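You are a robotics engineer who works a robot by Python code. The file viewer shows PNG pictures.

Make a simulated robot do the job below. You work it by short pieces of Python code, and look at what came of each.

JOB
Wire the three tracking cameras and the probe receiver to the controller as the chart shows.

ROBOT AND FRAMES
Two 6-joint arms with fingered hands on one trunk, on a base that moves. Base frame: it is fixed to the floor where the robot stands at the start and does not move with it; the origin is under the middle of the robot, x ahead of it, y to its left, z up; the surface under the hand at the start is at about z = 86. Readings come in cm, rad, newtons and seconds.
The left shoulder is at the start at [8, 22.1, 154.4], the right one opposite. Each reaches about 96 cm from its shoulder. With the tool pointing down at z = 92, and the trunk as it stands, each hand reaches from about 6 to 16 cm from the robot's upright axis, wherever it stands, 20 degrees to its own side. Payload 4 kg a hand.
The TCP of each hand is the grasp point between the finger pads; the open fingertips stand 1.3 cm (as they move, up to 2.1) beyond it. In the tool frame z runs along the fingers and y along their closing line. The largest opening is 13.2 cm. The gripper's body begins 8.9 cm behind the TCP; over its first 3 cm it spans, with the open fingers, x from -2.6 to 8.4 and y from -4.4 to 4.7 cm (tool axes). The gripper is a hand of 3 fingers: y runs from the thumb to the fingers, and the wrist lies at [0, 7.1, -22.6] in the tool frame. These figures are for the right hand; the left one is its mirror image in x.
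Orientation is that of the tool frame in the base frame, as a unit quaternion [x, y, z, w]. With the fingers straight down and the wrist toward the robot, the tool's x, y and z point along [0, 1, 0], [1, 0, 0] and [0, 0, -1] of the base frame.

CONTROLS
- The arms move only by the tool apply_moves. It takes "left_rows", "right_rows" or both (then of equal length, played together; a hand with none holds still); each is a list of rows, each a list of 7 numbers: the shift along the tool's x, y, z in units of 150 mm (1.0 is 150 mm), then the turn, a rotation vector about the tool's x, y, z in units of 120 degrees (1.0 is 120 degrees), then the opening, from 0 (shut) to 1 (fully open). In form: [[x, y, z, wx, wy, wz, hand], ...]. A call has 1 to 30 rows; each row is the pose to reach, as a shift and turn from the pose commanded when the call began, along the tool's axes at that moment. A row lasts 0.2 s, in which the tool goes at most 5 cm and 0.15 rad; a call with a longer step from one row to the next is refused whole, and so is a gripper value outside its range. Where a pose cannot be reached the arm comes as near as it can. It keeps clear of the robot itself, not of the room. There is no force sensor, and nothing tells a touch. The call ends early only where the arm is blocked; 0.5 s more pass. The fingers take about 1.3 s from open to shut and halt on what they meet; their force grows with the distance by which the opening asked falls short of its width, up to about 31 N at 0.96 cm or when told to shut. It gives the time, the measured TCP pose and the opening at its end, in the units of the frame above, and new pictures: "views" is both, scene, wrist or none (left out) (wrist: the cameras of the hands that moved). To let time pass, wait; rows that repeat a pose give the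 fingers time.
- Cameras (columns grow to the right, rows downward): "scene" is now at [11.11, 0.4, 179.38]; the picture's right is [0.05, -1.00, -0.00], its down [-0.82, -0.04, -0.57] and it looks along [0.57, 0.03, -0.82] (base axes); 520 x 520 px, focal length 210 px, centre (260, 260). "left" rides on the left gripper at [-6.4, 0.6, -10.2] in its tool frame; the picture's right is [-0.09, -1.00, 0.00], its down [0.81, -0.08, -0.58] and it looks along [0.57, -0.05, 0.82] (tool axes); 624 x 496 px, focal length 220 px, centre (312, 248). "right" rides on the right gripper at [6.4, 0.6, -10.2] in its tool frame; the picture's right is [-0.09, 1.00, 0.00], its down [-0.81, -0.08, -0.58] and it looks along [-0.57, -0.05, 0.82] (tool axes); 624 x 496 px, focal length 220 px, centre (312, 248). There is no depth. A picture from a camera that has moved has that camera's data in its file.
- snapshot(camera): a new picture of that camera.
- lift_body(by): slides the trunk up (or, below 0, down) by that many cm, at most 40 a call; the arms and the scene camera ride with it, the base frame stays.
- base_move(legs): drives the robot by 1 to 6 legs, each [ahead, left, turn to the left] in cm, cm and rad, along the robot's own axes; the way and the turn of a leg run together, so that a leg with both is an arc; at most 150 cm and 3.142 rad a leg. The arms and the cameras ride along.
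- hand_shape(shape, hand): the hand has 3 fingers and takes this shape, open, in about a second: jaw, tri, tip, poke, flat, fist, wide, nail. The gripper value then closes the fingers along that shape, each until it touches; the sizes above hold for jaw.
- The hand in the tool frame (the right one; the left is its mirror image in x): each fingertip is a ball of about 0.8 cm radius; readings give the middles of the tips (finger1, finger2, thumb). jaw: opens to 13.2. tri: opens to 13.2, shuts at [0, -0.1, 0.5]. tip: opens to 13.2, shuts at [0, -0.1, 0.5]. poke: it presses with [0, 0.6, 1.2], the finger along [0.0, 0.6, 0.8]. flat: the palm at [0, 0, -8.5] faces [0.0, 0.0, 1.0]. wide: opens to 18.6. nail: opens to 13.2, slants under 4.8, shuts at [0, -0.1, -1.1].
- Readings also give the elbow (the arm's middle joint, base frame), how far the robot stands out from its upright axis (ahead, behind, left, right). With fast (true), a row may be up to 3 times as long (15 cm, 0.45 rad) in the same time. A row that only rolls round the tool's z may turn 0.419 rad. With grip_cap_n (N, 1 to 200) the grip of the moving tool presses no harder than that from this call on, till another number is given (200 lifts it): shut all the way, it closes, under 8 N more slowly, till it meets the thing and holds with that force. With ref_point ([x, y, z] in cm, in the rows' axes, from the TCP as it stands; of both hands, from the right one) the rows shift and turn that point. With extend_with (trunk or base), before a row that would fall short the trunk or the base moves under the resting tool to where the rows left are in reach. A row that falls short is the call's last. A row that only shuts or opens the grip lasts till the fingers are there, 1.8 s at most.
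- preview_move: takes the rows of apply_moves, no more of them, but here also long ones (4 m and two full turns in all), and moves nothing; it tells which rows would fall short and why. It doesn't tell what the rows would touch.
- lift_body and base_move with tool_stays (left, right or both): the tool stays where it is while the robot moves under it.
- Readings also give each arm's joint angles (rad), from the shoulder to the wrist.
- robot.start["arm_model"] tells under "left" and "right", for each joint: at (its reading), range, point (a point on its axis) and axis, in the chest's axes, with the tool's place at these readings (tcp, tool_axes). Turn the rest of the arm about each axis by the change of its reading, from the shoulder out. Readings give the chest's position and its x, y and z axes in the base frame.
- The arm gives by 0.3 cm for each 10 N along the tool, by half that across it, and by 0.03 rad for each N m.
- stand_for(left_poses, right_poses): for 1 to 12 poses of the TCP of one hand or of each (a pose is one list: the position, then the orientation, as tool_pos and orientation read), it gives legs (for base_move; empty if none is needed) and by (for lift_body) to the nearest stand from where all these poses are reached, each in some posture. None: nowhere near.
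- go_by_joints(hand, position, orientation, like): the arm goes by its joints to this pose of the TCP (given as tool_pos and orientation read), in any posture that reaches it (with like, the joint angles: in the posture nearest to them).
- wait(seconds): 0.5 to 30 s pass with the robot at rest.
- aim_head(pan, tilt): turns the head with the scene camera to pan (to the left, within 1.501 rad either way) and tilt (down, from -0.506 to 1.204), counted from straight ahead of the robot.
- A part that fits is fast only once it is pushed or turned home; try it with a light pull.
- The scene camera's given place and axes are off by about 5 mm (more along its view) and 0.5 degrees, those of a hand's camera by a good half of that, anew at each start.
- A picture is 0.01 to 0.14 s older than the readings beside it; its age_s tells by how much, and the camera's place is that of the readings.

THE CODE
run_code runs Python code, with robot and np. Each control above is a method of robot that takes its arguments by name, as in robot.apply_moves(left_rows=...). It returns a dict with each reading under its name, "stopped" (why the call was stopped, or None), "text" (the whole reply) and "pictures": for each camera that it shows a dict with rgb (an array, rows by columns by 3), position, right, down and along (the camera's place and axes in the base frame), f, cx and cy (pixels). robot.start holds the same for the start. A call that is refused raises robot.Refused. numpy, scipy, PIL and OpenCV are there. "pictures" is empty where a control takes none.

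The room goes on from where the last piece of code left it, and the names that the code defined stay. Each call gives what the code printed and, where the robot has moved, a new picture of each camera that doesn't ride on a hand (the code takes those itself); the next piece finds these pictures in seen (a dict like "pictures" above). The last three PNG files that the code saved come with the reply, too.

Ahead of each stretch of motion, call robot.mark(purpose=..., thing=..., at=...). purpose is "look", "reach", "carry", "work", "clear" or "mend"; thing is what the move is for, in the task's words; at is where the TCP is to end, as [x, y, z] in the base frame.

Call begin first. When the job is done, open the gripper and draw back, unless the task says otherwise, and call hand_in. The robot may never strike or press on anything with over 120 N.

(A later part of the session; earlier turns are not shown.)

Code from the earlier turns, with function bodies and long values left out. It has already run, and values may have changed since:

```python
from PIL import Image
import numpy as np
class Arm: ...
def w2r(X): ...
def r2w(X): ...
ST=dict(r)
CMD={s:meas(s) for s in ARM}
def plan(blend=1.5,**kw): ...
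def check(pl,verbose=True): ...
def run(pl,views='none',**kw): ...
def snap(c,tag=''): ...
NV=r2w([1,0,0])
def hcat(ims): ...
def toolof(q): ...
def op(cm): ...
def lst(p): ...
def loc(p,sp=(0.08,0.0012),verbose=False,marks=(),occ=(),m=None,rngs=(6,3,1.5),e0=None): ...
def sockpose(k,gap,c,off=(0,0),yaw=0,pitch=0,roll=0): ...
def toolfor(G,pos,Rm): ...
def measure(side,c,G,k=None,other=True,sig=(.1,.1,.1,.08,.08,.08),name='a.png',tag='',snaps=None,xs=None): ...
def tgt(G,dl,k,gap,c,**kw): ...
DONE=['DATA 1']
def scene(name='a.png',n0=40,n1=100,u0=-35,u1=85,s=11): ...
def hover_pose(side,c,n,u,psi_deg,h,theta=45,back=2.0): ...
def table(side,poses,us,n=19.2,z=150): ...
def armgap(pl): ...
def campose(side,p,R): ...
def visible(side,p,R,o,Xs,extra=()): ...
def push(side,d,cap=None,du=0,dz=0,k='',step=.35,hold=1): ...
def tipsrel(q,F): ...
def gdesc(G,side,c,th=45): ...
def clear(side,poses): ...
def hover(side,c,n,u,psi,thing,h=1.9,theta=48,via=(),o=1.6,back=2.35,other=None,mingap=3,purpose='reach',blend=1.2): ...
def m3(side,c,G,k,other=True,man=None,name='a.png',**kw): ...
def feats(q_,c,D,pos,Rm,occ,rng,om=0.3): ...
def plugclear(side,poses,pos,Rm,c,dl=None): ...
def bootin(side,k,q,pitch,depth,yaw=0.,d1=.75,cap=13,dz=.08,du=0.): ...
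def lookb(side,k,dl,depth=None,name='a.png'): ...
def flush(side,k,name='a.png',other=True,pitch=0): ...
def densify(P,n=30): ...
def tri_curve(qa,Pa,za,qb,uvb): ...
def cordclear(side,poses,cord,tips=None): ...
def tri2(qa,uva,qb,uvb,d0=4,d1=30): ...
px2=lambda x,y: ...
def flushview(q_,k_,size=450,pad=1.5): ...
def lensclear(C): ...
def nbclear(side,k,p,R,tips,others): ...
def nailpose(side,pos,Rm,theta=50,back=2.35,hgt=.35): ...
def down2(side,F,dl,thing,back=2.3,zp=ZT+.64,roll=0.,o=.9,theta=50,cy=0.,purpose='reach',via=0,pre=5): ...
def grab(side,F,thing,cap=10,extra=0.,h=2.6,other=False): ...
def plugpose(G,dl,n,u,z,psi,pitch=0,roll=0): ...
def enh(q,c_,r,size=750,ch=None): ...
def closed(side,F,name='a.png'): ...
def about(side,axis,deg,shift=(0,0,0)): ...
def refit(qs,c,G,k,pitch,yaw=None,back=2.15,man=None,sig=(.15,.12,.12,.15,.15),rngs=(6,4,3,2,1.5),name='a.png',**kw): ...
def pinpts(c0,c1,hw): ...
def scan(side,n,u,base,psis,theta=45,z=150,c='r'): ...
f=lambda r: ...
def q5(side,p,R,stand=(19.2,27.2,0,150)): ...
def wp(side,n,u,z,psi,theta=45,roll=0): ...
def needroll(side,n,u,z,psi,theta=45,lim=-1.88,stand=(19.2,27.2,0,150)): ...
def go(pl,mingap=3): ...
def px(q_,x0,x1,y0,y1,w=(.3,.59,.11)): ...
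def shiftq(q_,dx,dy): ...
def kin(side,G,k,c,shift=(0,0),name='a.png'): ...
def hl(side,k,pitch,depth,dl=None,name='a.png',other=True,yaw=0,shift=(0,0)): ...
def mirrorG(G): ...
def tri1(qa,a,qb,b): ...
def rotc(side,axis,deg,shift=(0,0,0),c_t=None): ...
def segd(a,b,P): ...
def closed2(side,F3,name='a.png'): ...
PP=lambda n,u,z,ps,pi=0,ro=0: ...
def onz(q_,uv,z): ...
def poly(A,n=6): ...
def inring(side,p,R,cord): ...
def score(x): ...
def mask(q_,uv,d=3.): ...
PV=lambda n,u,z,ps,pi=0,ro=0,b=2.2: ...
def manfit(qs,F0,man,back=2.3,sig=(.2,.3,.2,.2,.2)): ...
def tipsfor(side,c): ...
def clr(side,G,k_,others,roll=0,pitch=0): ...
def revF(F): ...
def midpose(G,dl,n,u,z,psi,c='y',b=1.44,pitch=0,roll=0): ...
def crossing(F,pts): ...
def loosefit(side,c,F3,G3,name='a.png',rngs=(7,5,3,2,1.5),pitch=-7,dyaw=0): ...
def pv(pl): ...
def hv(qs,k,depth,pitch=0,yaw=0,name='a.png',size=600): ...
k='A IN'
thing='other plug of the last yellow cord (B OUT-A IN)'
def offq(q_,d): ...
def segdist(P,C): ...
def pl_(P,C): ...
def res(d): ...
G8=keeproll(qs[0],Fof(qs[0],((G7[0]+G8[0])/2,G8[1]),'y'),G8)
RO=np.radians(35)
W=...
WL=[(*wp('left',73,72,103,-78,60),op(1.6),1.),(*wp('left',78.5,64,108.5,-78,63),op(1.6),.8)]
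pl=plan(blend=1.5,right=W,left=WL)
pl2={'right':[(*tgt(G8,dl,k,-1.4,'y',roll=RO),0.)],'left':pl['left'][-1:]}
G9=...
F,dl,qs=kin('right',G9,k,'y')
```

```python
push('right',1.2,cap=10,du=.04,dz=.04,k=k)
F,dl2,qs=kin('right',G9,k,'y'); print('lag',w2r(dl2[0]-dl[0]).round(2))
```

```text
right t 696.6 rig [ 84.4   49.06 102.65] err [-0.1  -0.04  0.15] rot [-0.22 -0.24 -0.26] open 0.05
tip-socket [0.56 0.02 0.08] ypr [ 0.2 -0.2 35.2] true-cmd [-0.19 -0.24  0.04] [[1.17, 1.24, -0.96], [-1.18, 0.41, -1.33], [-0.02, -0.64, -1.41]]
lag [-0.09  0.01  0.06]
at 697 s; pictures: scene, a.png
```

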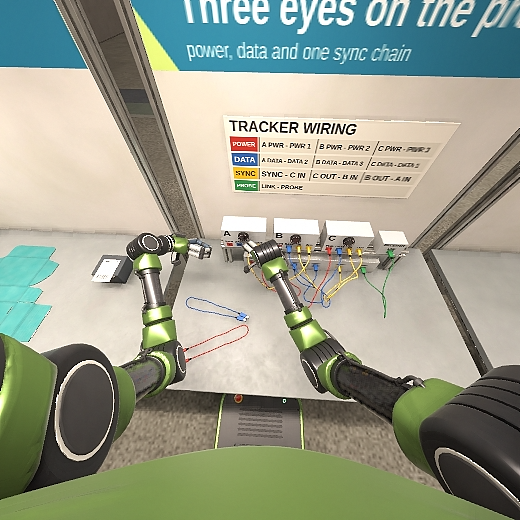

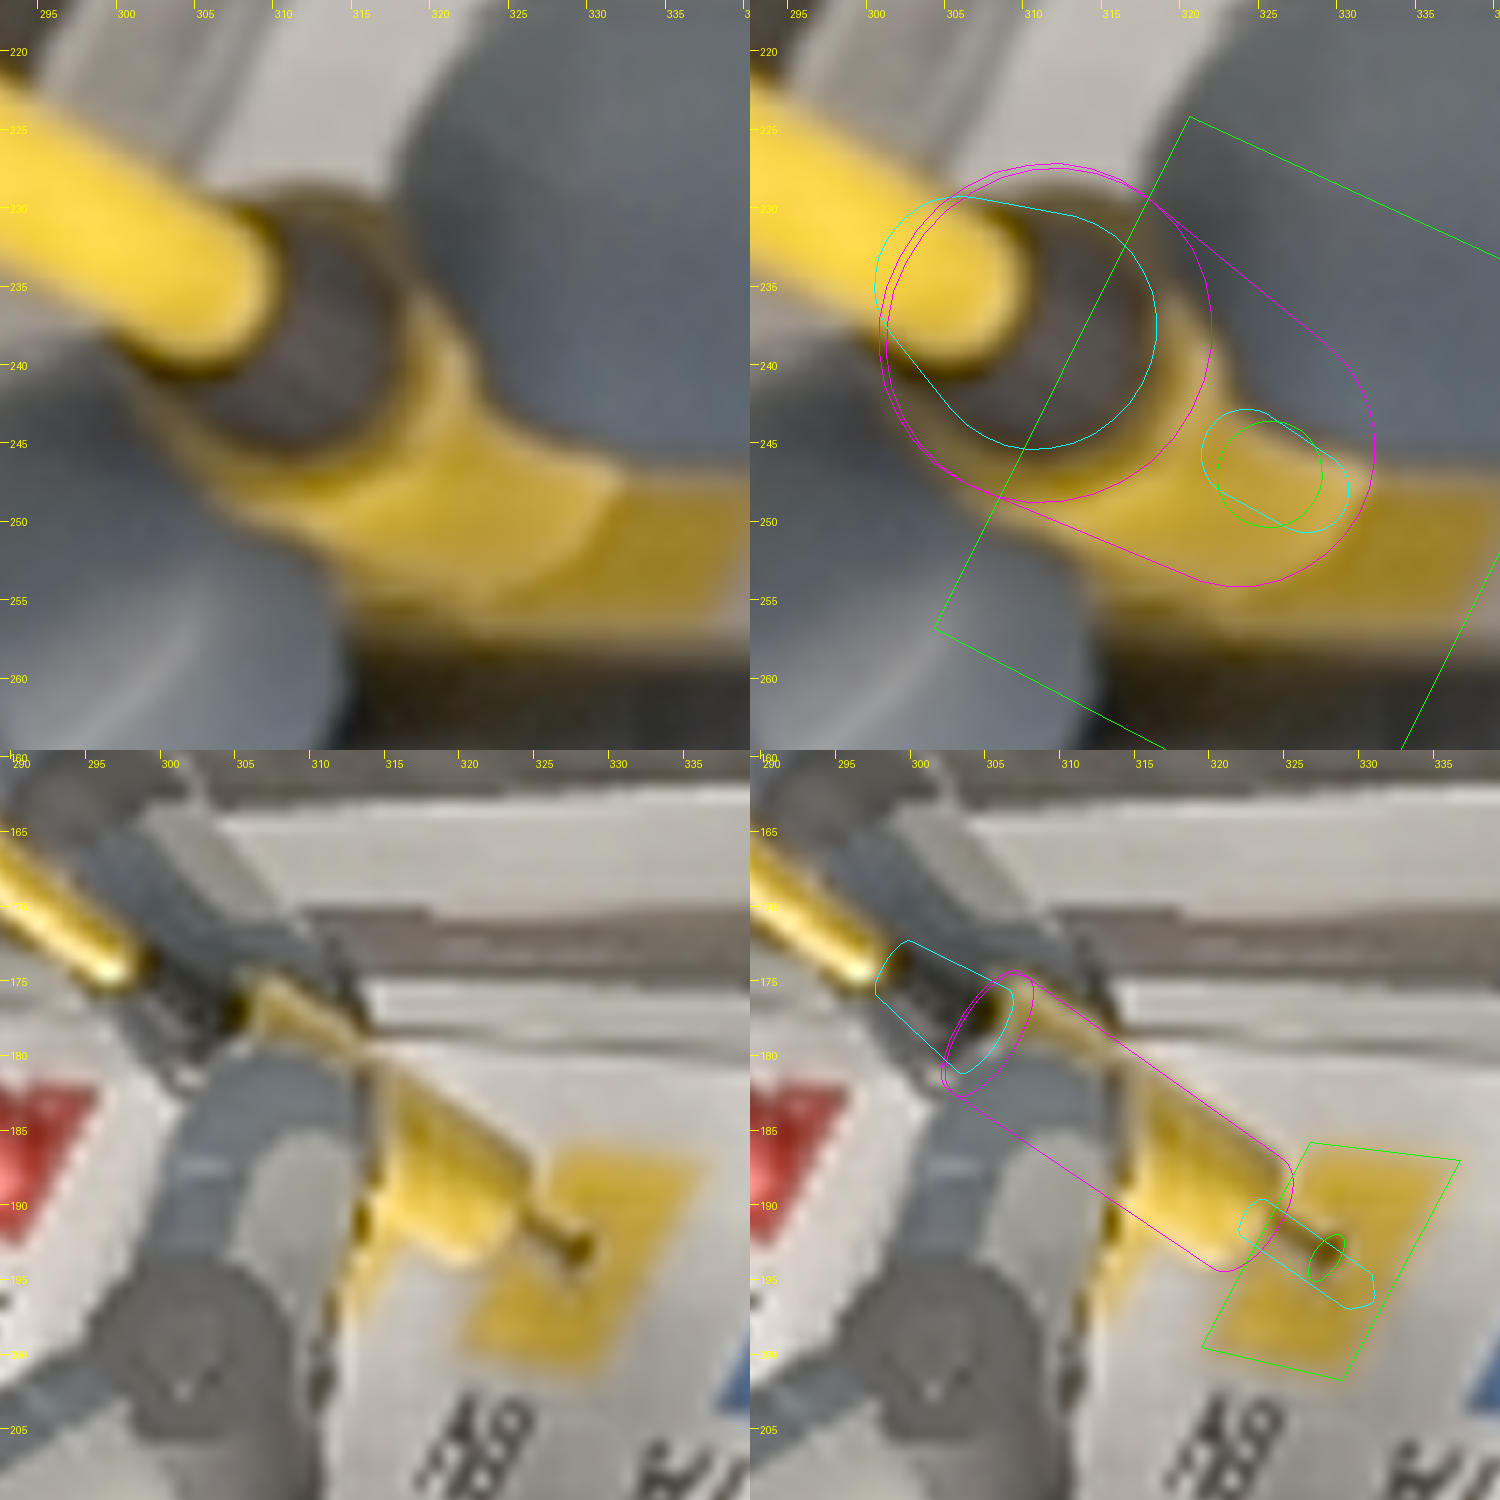

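```python
push('right',.9,cap=14,du=0,dz=-.05,k=k,step=.3)
qs=lookb('right',k,dl); tp,tR=toolof(qs[0]); print(nbclear('right',k,tp,tR,ST['right_fingertips'],['B PWR']))
```

```text
right t 697.6 rig [ 84.95  49.01 102.59] err [-0.45 -0.1   0.14] rot [-0.27 -0.34 -0.08] open 0.03
lag [-0.39 -0.02 -0.02] tips [[1.29, 1.21, -1.14], [-1.23, 0.22, -1.36], [-0.02, -0.64, -1.41]] rel seated plug [[-2.69, 0.84, 0.79], [-1.37, -1.53, 0.72], [-2.34, -1.13, -0.37]]
({}, 'panel', 0.45, 'lens', 0.76)
at 698 s; pictures: scene, a.png
```

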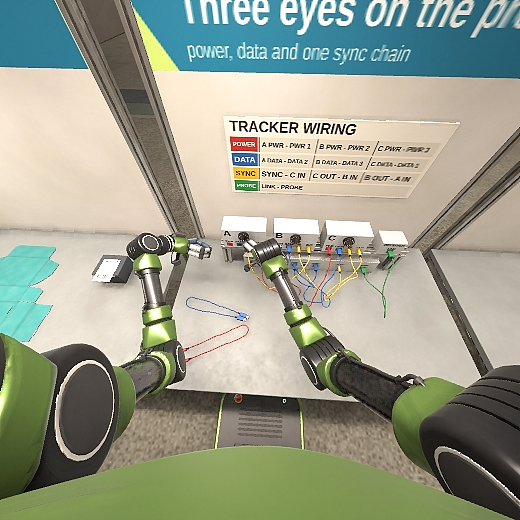

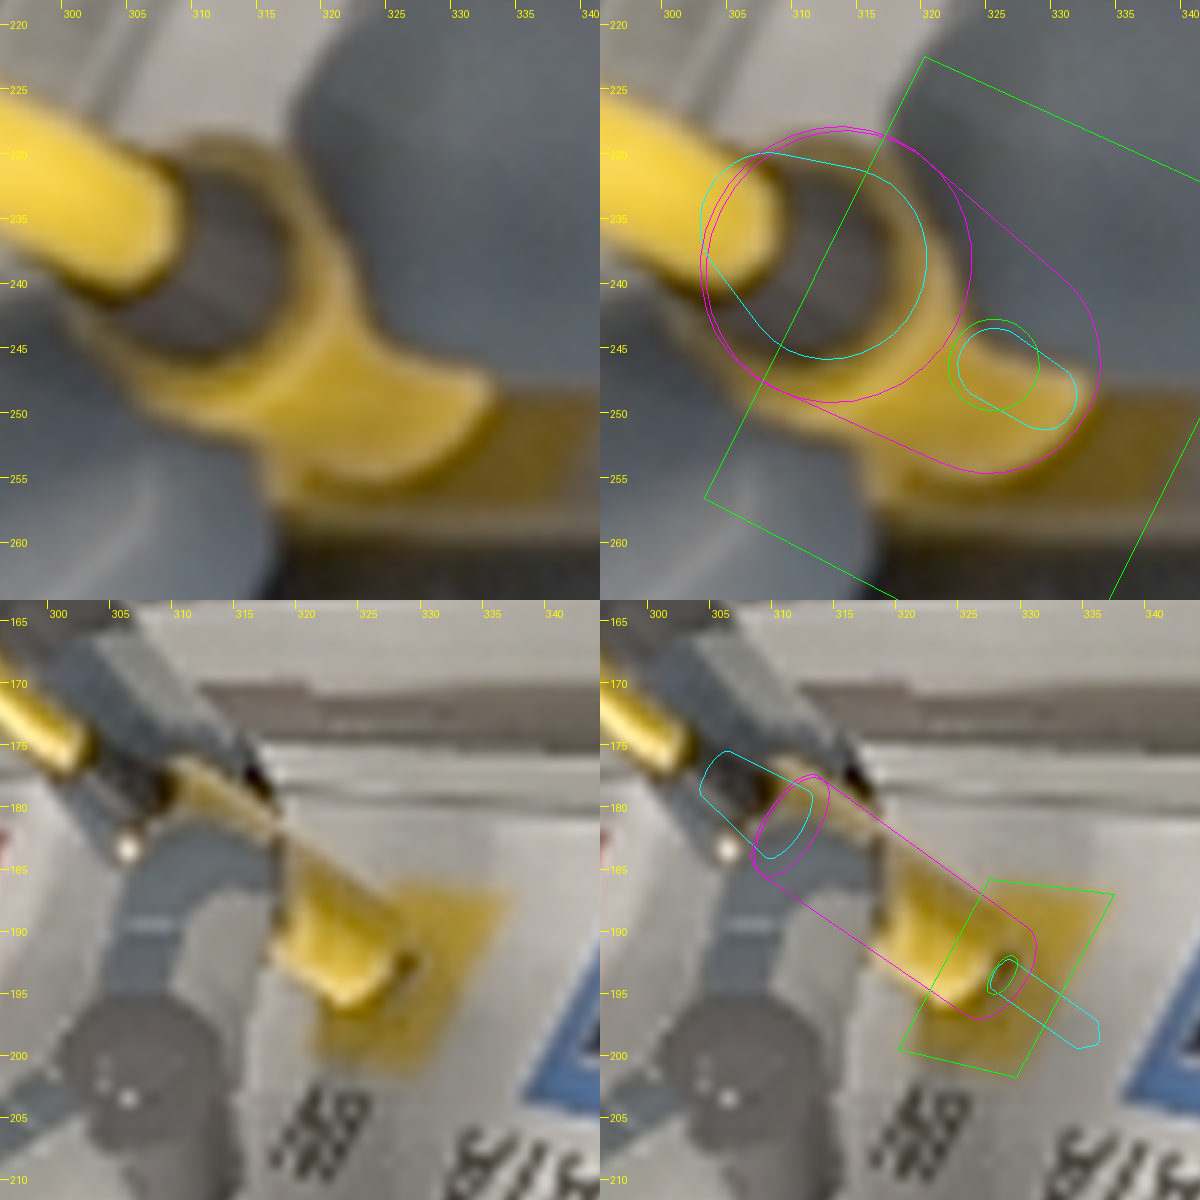

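```python
import inspect
side='right'; qs=lookb(side,k,dl,depth=1.0)
print(CMD['right'][0],w2r(CMD['right'][0]))
```

```text
lag [-0.39 -0.02 -0.02] tips [[1.29, 1.21, -1.14], [-1.23, 0.22, -1.36], [-0.02, -0.64, -1.41]] rel seated plug [[-2.33, 0.84, 0.79], [-1.01, -1.53, 0.72], [-1.98, -1.13, -0.37]]
[ 94.884  26.493 102.448] [ 85.402  49.106 102.448]
at 698 s; pictures: a.png
```

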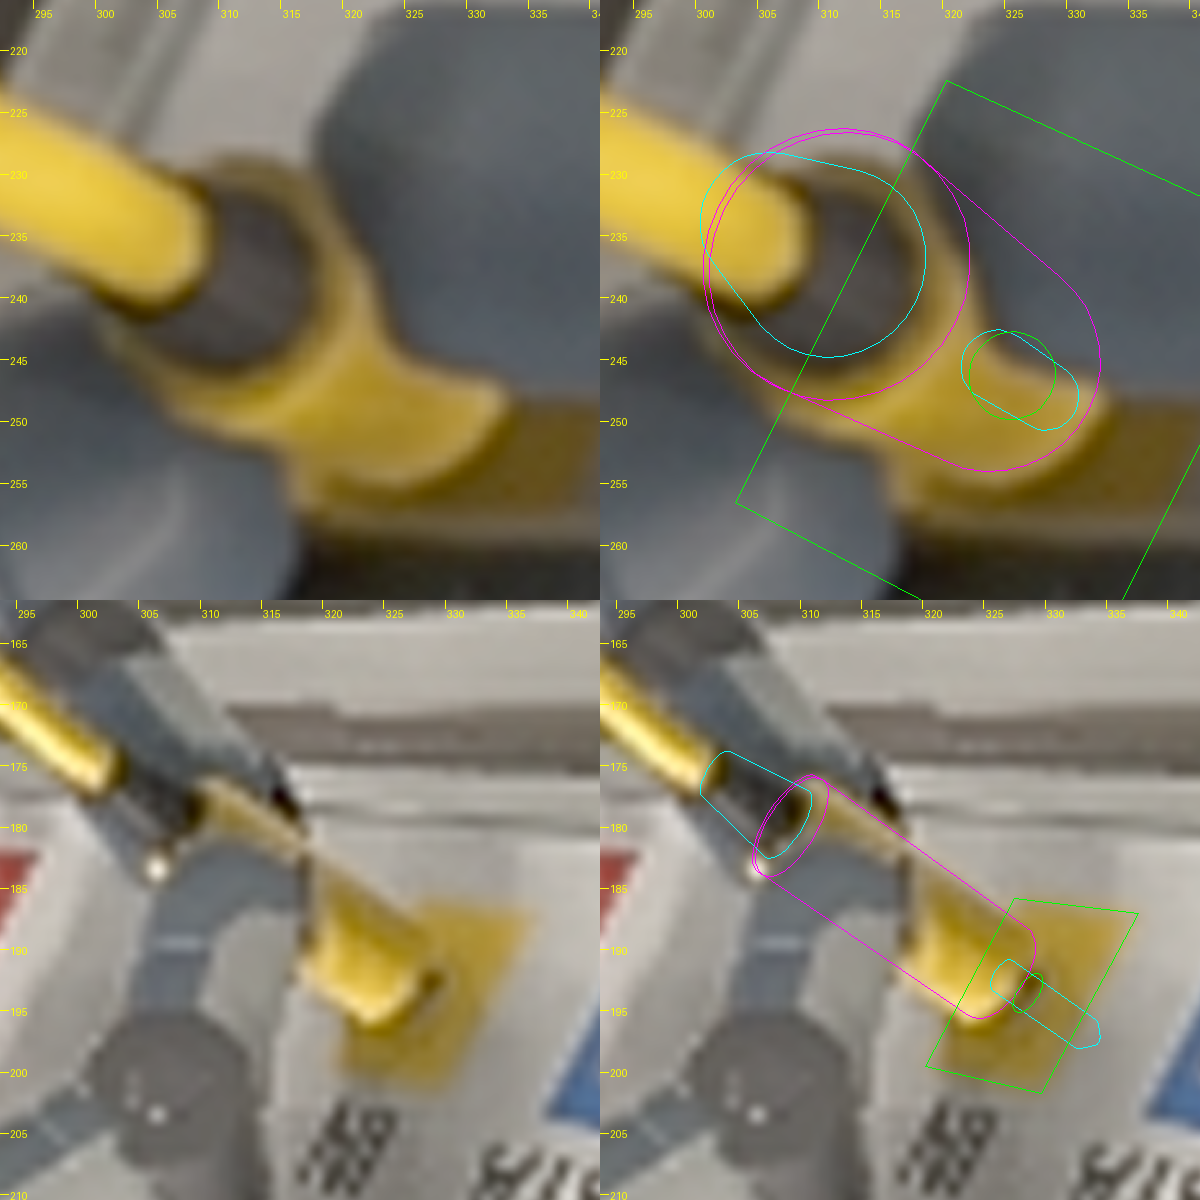

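```python
r=push('right',.5,cap=15,k=k,step=.25)
print(r['stopped']); qs=lookb(side,k,dl)
```

```text
right t 698.4 rig [ 85.43  49.05 102.55] err [-0.47 -0.06  0.1 ] rot [-0.13 -0.21 -0.09] open 0.07
None
lag [-0.44 -0.02 -0.  ] tips [[1.29, 1.21, -1.14], [-1.15, 0.23, -1.38], [-0.02, -0.65, -1.47]] rel seated plug [[-2.23, 0.84, 0.81], [-0.98, -1.48, 0.74], [-1.93, -1.16, -0.33]]
at 698 s; pictures: scene, a.png
```

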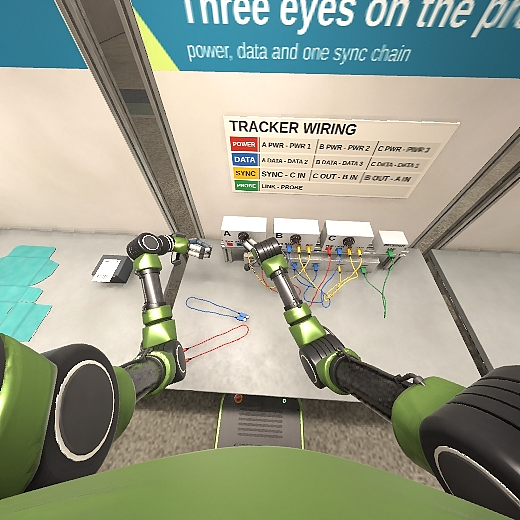

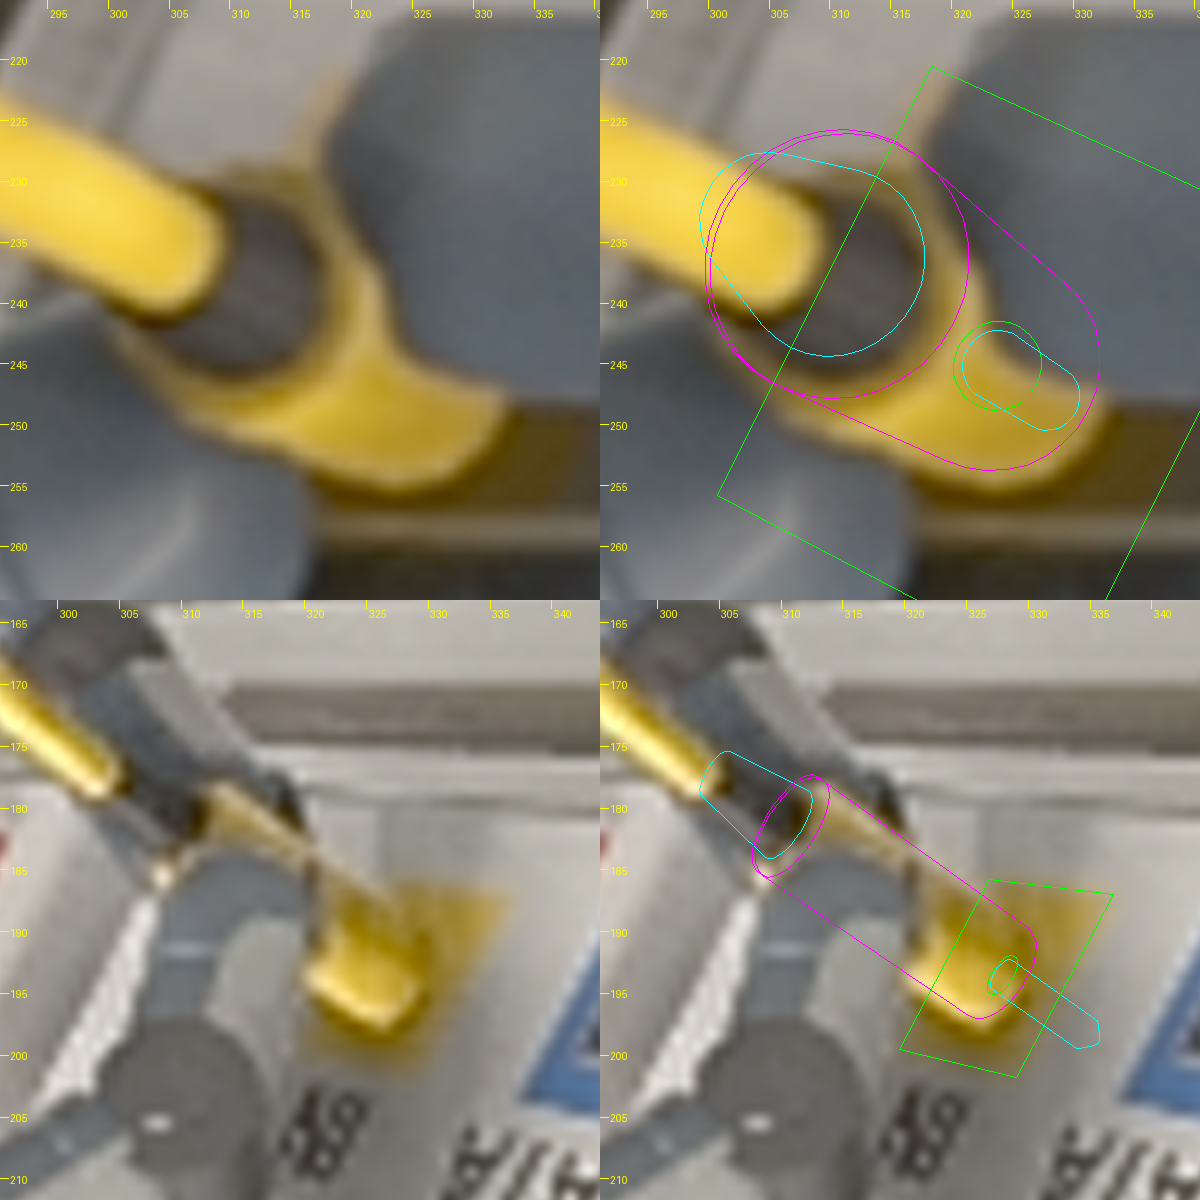

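```python
r=push('right',.2,k=k,step=.25)
print(r['stopped']); qs=lookb(side,k,dl)
```

```text
right t 698.8 rig [ 85.45  49.04 102.55] err [-0.66 -0.06  0.1 ] rot [-0.27 -0.39 -0.22] open 0.07
None
lag [-0.63 -0.02 -0.  ] tips [[1.29, 1.21, -1.14], [-1.15, 0.23, -1.38], [-0.02, -0.65, -1.47]] rel seated plug [[-2.22, 0.84, 0.81], [-0.97, -1.48, 0.74], [-1.92, -1.16, -0.33]]
at 699 s; pictures: scene, a.png
```

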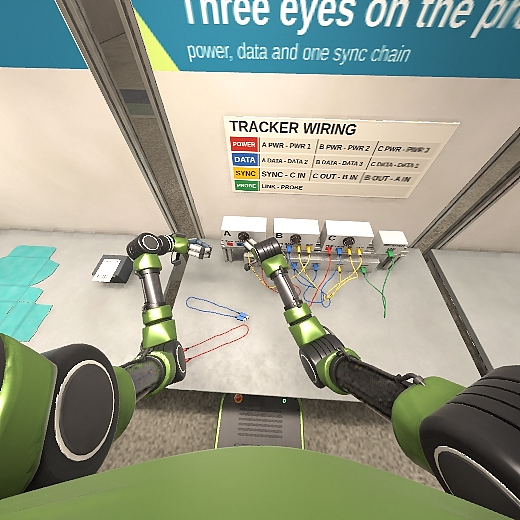

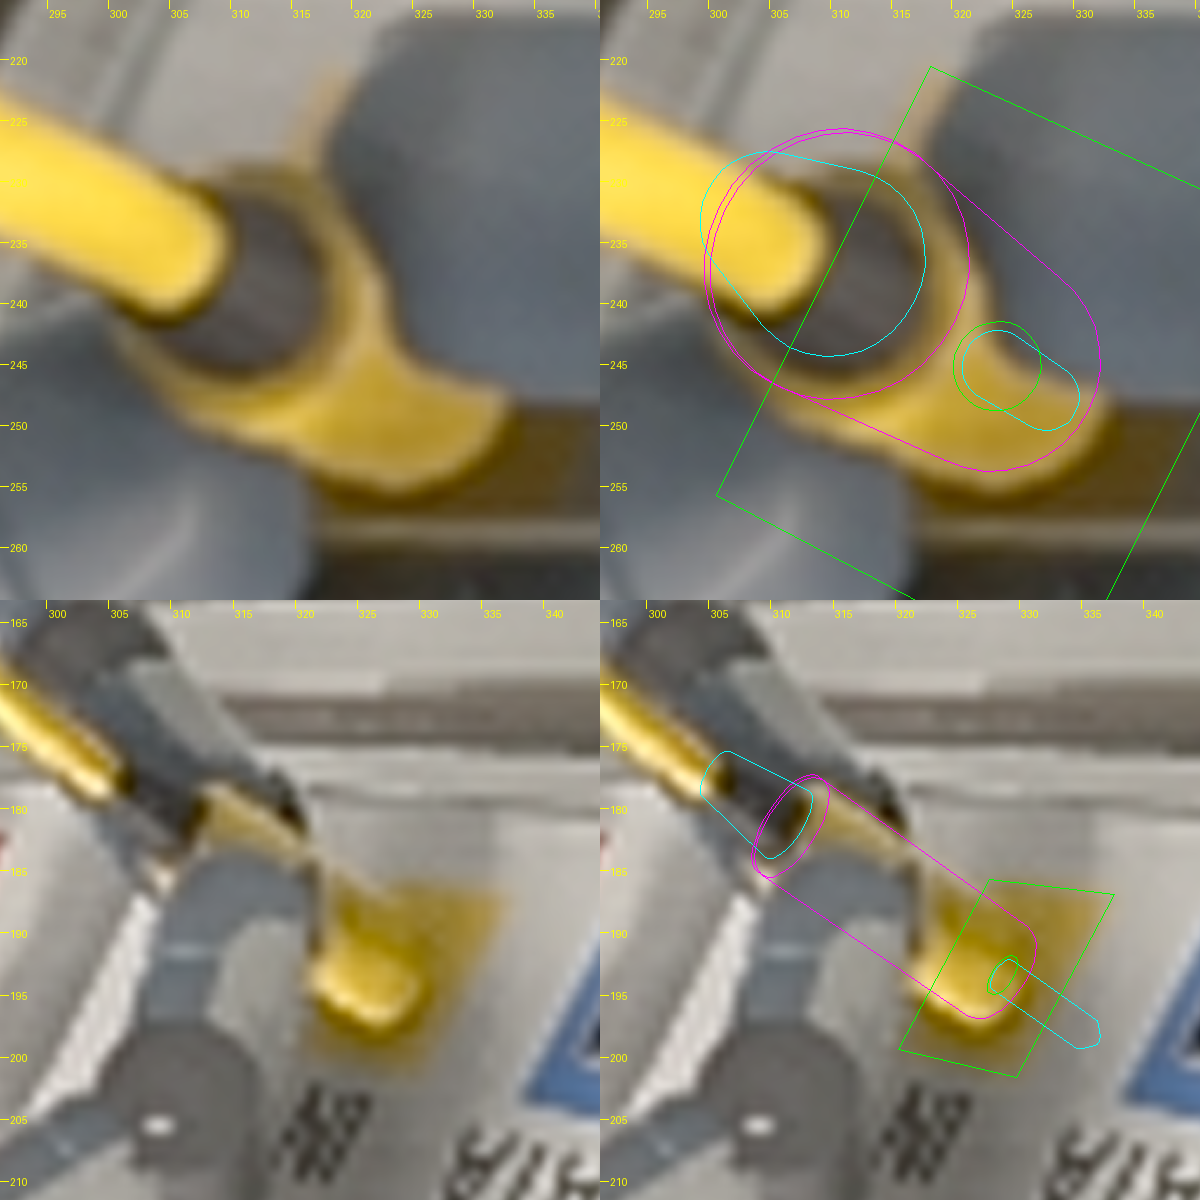

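```python
r=push('right',-.85,cap=9,k=k)
print(r['stopped']); qs=lookb(side,k,dl)
```

```text
right t 699.8 rig [ 85.16  48.88 102.48] err [-0.09 -0.23  0.03] rot [-0.12 -0.44 -0.22] open 0.01
None
lag [ 0.05 -0.11 -0.02] tips [[1.18, 1.15, -1.06], [-1.16, 0.34, -1.18], [0.03, -0.74, -1.32]] rel seated plug [[-2.28, 0.68, 0.73], [-0.97, -1.43, 0.71], [-2.04, -1.19, -0.51]]
at 700 s; pictures: scene, a.png
```

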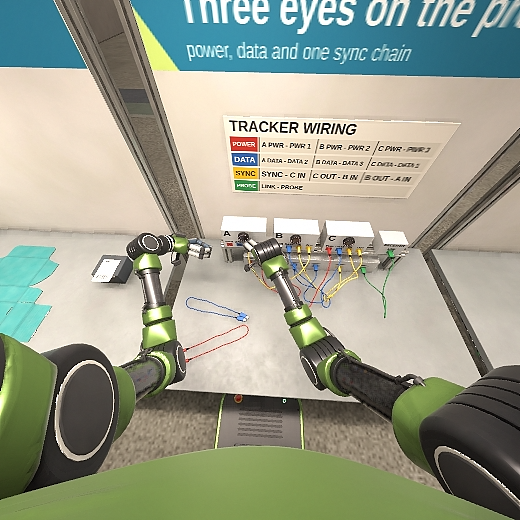

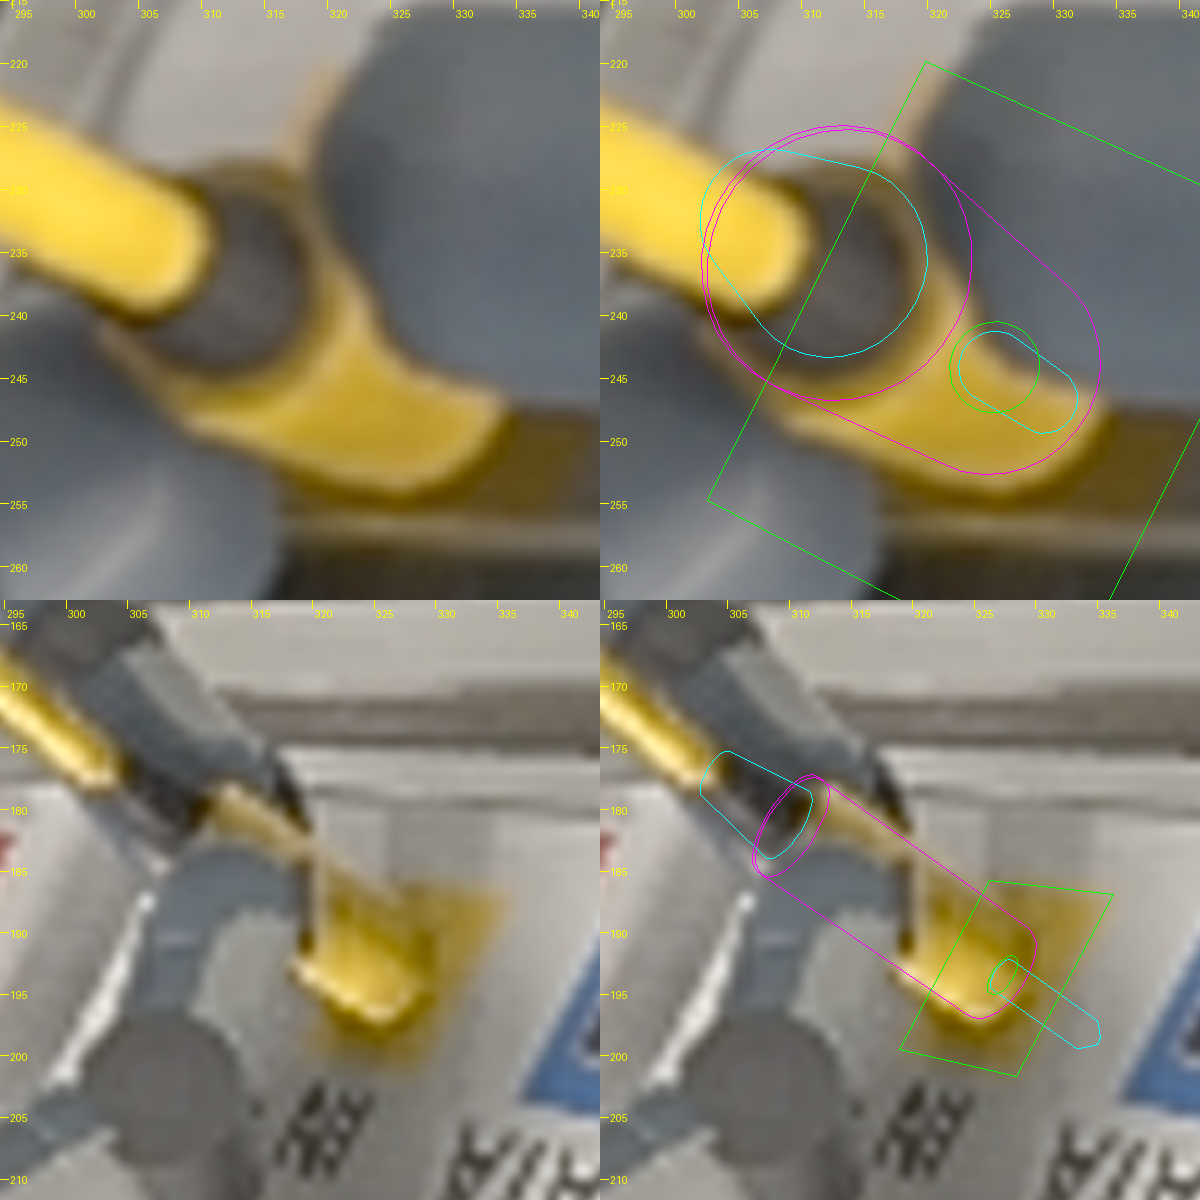

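```python
q=scene('a.png',32,92,20,90,14)
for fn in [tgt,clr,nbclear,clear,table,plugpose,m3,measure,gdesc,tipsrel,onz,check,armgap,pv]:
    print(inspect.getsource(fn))
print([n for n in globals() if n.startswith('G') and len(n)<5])
```

```text
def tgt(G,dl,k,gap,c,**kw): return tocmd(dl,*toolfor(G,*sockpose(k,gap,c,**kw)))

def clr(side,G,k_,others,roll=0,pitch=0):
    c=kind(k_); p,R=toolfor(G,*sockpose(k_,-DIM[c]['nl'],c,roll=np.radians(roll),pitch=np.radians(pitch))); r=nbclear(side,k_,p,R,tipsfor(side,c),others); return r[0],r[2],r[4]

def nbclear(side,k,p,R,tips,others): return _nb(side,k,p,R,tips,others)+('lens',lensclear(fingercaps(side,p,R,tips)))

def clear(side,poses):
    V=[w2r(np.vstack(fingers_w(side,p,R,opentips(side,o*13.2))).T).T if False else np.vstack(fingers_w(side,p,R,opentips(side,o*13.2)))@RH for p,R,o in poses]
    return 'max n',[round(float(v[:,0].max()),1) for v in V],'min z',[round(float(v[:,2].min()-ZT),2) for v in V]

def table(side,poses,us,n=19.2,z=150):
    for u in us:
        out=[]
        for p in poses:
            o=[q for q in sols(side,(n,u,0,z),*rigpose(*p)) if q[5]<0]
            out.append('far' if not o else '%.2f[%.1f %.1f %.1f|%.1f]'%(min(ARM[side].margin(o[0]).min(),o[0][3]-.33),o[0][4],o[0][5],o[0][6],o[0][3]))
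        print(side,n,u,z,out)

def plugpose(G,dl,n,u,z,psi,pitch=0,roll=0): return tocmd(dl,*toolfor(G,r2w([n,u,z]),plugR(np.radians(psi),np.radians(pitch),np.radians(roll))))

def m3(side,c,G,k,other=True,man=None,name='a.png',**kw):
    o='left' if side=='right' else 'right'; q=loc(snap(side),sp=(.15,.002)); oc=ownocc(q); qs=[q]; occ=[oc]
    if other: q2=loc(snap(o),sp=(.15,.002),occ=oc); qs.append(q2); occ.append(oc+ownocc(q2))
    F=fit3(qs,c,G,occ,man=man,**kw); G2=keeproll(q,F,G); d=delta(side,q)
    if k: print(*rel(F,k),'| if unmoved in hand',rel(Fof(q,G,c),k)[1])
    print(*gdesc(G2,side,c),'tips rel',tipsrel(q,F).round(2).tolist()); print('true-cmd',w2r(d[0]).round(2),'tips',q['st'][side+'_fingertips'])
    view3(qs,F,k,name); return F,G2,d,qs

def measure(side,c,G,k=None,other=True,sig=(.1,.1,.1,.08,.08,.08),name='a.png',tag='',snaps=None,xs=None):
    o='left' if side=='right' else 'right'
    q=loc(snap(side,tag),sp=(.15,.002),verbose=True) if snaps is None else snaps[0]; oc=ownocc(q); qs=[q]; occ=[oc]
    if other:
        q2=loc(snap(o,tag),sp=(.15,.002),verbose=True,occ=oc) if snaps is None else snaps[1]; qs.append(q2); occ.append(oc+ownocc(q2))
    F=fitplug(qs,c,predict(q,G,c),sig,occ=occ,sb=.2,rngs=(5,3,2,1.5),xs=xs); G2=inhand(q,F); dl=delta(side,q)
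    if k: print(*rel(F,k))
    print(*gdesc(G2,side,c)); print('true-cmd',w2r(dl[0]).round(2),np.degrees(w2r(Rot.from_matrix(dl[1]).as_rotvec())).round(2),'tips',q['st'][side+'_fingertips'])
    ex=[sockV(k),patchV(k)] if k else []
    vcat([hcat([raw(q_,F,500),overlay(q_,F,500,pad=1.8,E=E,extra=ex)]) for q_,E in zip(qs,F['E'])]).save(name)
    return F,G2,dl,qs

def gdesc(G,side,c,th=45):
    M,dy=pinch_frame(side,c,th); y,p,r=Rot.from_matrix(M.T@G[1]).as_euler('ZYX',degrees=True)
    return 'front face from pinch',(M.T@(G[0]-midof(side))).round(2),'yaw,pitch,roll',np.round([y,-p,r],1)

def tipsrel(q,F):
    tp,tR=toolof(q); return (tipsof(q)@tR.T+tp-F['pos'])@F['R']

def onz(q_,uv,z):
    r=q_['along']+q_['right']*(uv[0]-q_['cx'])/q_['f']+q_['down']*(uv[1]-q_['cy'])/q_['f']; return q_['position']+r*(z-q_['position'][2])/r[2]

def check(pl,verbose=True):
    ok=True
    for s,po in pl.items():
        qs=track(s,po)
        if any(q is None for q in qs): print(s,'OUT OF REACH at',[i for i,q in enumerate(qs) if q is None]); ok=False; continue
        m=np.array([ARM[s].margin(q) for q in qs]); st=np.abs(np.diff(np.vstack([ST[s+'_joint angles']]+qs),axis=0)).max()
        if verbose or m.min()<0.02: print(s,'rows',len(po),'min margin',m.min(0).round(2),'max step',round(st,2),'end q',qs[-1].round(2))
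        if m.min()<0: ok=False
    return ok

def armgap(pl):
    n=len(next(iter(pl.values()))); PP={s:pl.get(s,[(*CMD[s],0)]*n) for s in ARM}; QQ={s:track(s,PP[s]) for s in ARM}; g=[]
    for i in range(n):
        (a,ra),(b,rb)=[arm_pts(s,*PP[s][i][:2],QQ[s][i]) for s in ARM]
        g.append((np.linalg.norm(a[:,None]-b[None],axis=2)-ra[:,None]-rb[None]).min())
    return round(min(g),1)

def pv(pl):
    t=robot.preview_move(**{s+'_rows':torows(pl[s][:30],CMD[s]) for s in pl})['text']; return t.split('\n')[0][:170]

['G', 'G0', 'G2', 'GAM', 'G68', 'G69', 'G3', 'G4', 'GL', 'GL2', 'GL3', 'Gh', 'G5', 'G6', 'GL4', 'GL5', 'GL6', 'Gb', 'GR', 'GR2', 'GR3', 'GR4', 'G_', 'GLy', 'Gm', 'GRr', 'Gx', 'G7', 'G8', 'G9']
at 700 s; pictures: a.png
```

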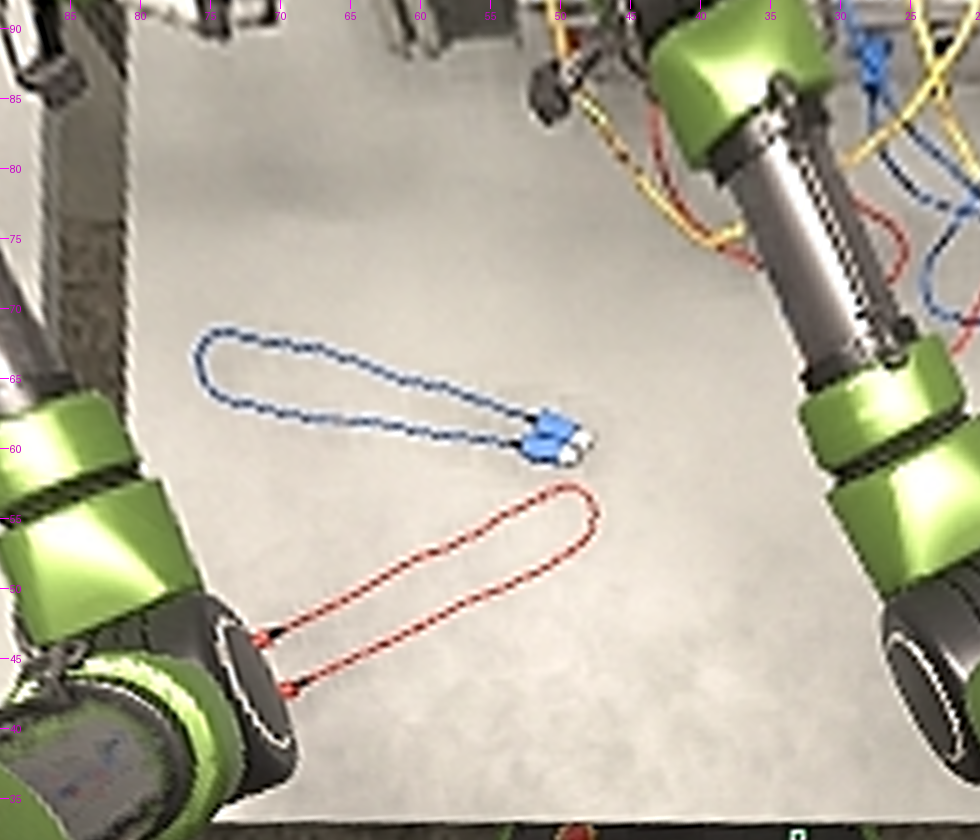

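```python
print(ST['left_elbow'] if 'left_elbow' in ST else [x for x in ST])
p0,R0=CMD['right']
ph,Rh=hover_pose('right','r',46,72,120,2.5,theta=44,back=2.3)
wR=[(p0-NV*.3,R0,op(1.0),.1),(p0-NV*.6-R0[:,2]*3.5,R0,op(1.2),.5),(*wp('right',72,56,106,20,45,20),op(1.6),1),(*wp('right',56,66,98,80,45),op(1.6),1),(ph+[0,0,1.5],Rh,op(1.6),.9),(ph,Rh,op(1.6),.5)]
for obs in [(69,82,97,-95,55),(70,81,97,-100,55),(72,80,98,-110,58)]:
    wL=[(*wp('left',76,76,106,-85,60),op(1.6),1),(*wp('left',*obs),op(1.6),1)]
    pl=plan(blend=2,right=wR,left=wL); print(obs,check(pl),armgap(pl),len(pl['right']))
```

```text
[52.44, 55.53, 113.26]
right rows 27 min margin [0.77 1.24 0.8  2.35 0.22 1.23] max step 0.12 end q [-1.1   0.15  0.    1.39 -0.1  -0.81 -1.77]
left rows 27 min margin [ 1.11  1.36  0.83  2.03  0.47 -0.17] max step 0.04 end q [ 0.76  0.36  0.    1.26  0.83 -1.53 -3.17]
(69, 82, 97, -95, 55) False 6.3 27
right rows 27 min margin [0.77 1.24 0.8  2.35 0.22 1.23] max step 0.12 end q [-1.1   0.15  0.    1.39 -0.1  -0.81 -1.77]
left rows 27 min margin [ 1.15  1.36  0.83  2.02  0.45 -0.22] max step 0.05 end q [ 0.72  0.4   0.    1.19  0.83 -1.55 -3.22]
(70, 81, 97, -100, 55) False 6.4 27
right rows 27 min margin [0.77 1.24 0.8  2.35 0.22 1.23] max step 0.12 end q [-1.1   0.15  0.    1.39 -0.1  -0.81 -1.77]
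left rows 27 min margin [ 1.21  1.36  0.83  1.99  0.39 -0.32] max step 0.06 end q [ 0.66  0.54  0.    0.97  0.86 -1.62 -3.33]
(72, 80, 98, -110, 58) False 7.2 27
at 700 s; pictures: none, as the robot has not moved
```

```python
X=r2w([62.5,68,86.9])
for obs in [(62,80,96,-70,55),(60,81,95,-65,55),(64,80,96,-75,55),(66,79,96,-78,55),(58,82,95,-60,55),(60,80,95,-70,62),(62,80,94,-75,50)]:
    wL=[(*wp('left',74,76,106,-78,60),op(1.6),1),(*wp('left',*obs),op(1.6),1)]
    pl=plan(blend=2,right=wR,left=wL); po=wp('left',*obs); qc=campose('left',*po); d=w2r(qc['position'])-w2r(X)
    print(obs,check(pl,False),armgap(pl),w2r(qc['position']).round(1),'dist',np.linalg.norm(d).round(1),'az',np.degrees(np.arctan2(d[1],d[0])).round(0),'el',np.degrees(np.arcsin(d[2]/np.linalg.norm(d))).round(0),visible('left',*po,1.6,[X]))
```

```text
(62, 80, 96, -70, 55) True 6.2 [54.8 88.8 97.1] dist 24.4 az 110.0 el 25.0 ([[280.0, 134.0]], [77.7])
(60, 81, 95, -65, 55) True 6.8 [52.1 89.1 96.1] dist 25.3 az 116.0 el 21.0 ([[277.0, 150.0]], [61.8])
(64, 80, 96, -75, 55) True 5.6 [57.6 89.4 97.1] dist 24.2 az 103.0 el 25.0 ([[272.0, 127.0]], [84.9])
(66, 79, 96, -78, 55) True 5.0 [60.1 88.7 97.1] dist 23.2 az 97.0 el 26.0 ([[263.0, 113.0]], [99.0])
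(58, 82, 95, -60, 55) True 7.3 [49.4 89.4 96.1] dist 26.7 az 122.0 el 20.0 ([[275.0, 155.0]], [56.7])
(60, 80, 95, -70, 62) True 6.5 [52.8 88.8 94.7] dist 24.3 az 115.0 el 19.0 ([[300.0, 140.0]], [74.3])
left rows 27 min margin [1.01 1.16 0.83 2.09 0.56 0.01] max step 0.03 end q [ 0.86  0.    0.    1.67  0.72 -1.36 -3.  ]
(62, 80, 94, -75, 50) True 5.9 [55.6 89.2 96. ] dist 24.1 az 108.0 el 22.0 ([[274.0, 169.0]], [42.7])
at 700 s; pictures: none, as the robot has not moved
```

```python
p0,R0=CMD['right']
pe=p0-NV*1.0-R0[:,2]*3.5
robot.mark(purpose='clear',thing='plug in A IN',at=lst(pe))
rows=[(p0-NV*.15,R0,0.),(p0-NV*.15,R0,op(.5)),(p0-NV*.2,R0,op(1.0)),(p0-NV*.4-R0[:,2]*.5,R0,op(1.1)),(p0-NV*.7-R0[:,2]*1.8,R0,op(1.2)),(pe,R0,op(1.3))]
run({'right':rows})
ql=loc(snap('left'),sp=(.15,.002)); qr=loc(snap('right'),sp=(.15,.002))
hcat([flushview(ql,'A IN'),flushview(qr,'A IN')]).save('a.png')
```

```text
right t 702.3 rig [ 81.58  47.22 104.24] err [-0.19 -0.11  0.06] rot [-0.25 -0.29 -0.17] open 1.33
at 702 s; pictures: scene, a.png
```

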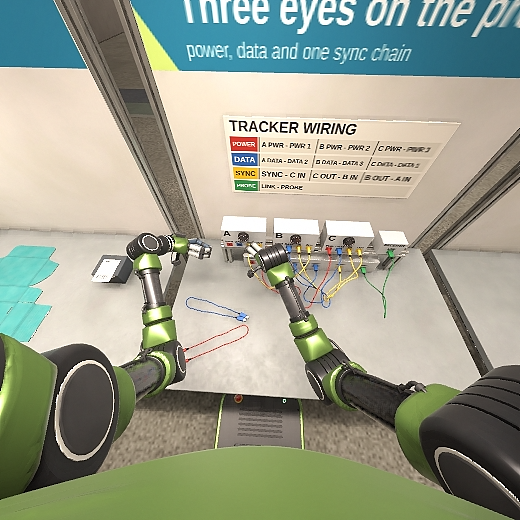

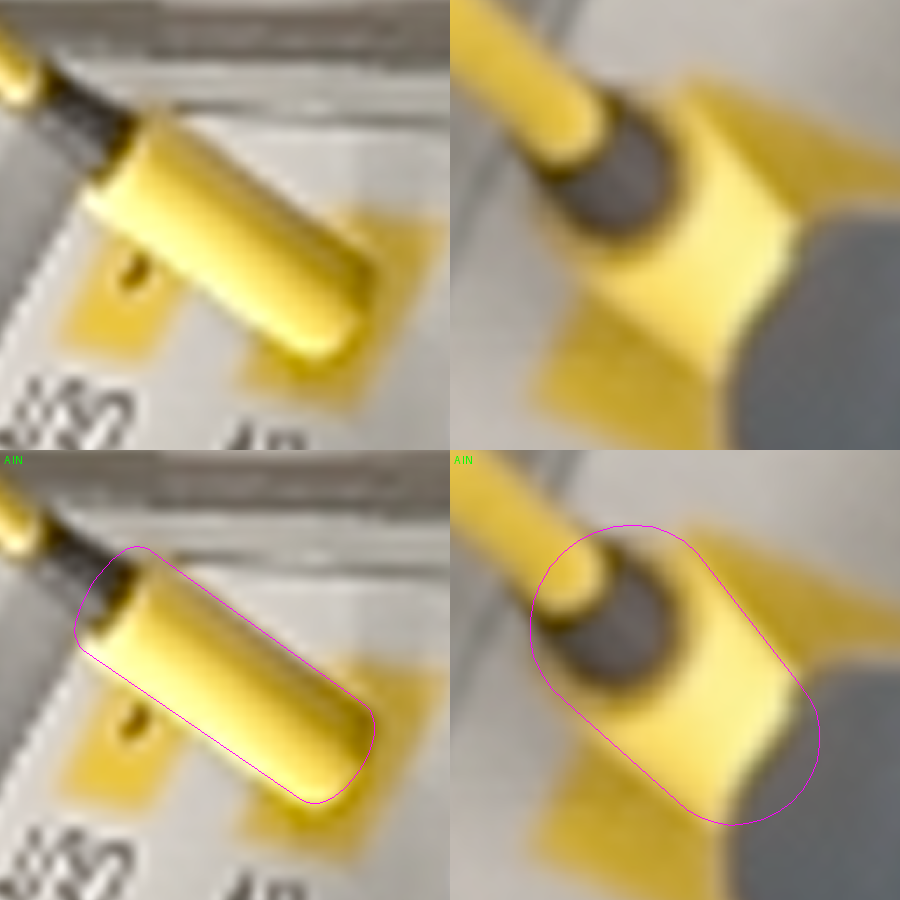

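```python
DONE.append('A IN')
side='right'; c='r'; k='A PWR'; thing='plug of the last red cord (A PWR-PWR 1)'
p0,R0=CMD['right']
via=[(p0-R0[:,2]*3+[0,0,1],R0,op(1.5),.8),(*wp('right',71,54,107,20,45,20),op(1.6),1),(*wp('right',56,66,98,80,45),op(1.6),1)]
wL=[(*wp('left',74,76,106,-78,60),op(1.6),1),(*wp('left',62,80,96,-70,55),op(1.6),1)]
F,dl,q=hover('right','r',46,72,120,thing,h=2.5,theta=44,via=via,back=2.3,other={'left':wL},blend=2)
```

```text
('max n', [82.7, 76.5, 69.8, 65.0, 61.8, 58.4, 54.6], 'min z', [15.63, 18.69, 17.61, 14.61, 11.54, 7.91, 4.04])
right rows 21 min margin [0.77 1.24 0.72 2.35 0.18 1.24] max step 0.12 end q [-1.1   0.15  0.    1.39 -0.1  -0.81 -1.77]
left rows 21 min margin [0.98 1.14 0.83 2.09 0.57 0.1 ] max step 0.04 end q [ 0.89 -0.01  0.    1.7   0.77 -1.37 -2.9 ]
arm gap 6.1
right t 707.0 rig [46.29 72.31 88.86] err [ 0.04  0.11 -0.11] rot [ 0.04 -0.13 -0.39] open 1.54
left t 707.0 rig [62.62 79.23 96.03] err [ 0.01 -0.01  0.03] rot [ 0.03 -0.4  -0.18] open 1.54
loc right 578 0 pts 0 e [0. 0. 0.] [0. 0. 0.] sd [0.15 0.15 0.15] bias 0.0 rms 0.0
true-cmd [ 0.18 -0.1  -0.03]
r mid [46.19 71.76 86.43] ypr [116.   -0.3   0. ] sd [0.01 0.03 0.01] [0.2 0.2 0.1] n [143] rms 0.23 bias [-0.1  -0.21] bw 0.76
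[[-2.02, 1.63, 2.88], [-0.52, 0.48, 4.29], [-2.29, -1.86, 2.55]]
at 707 s; pictures: scene, a.png
```

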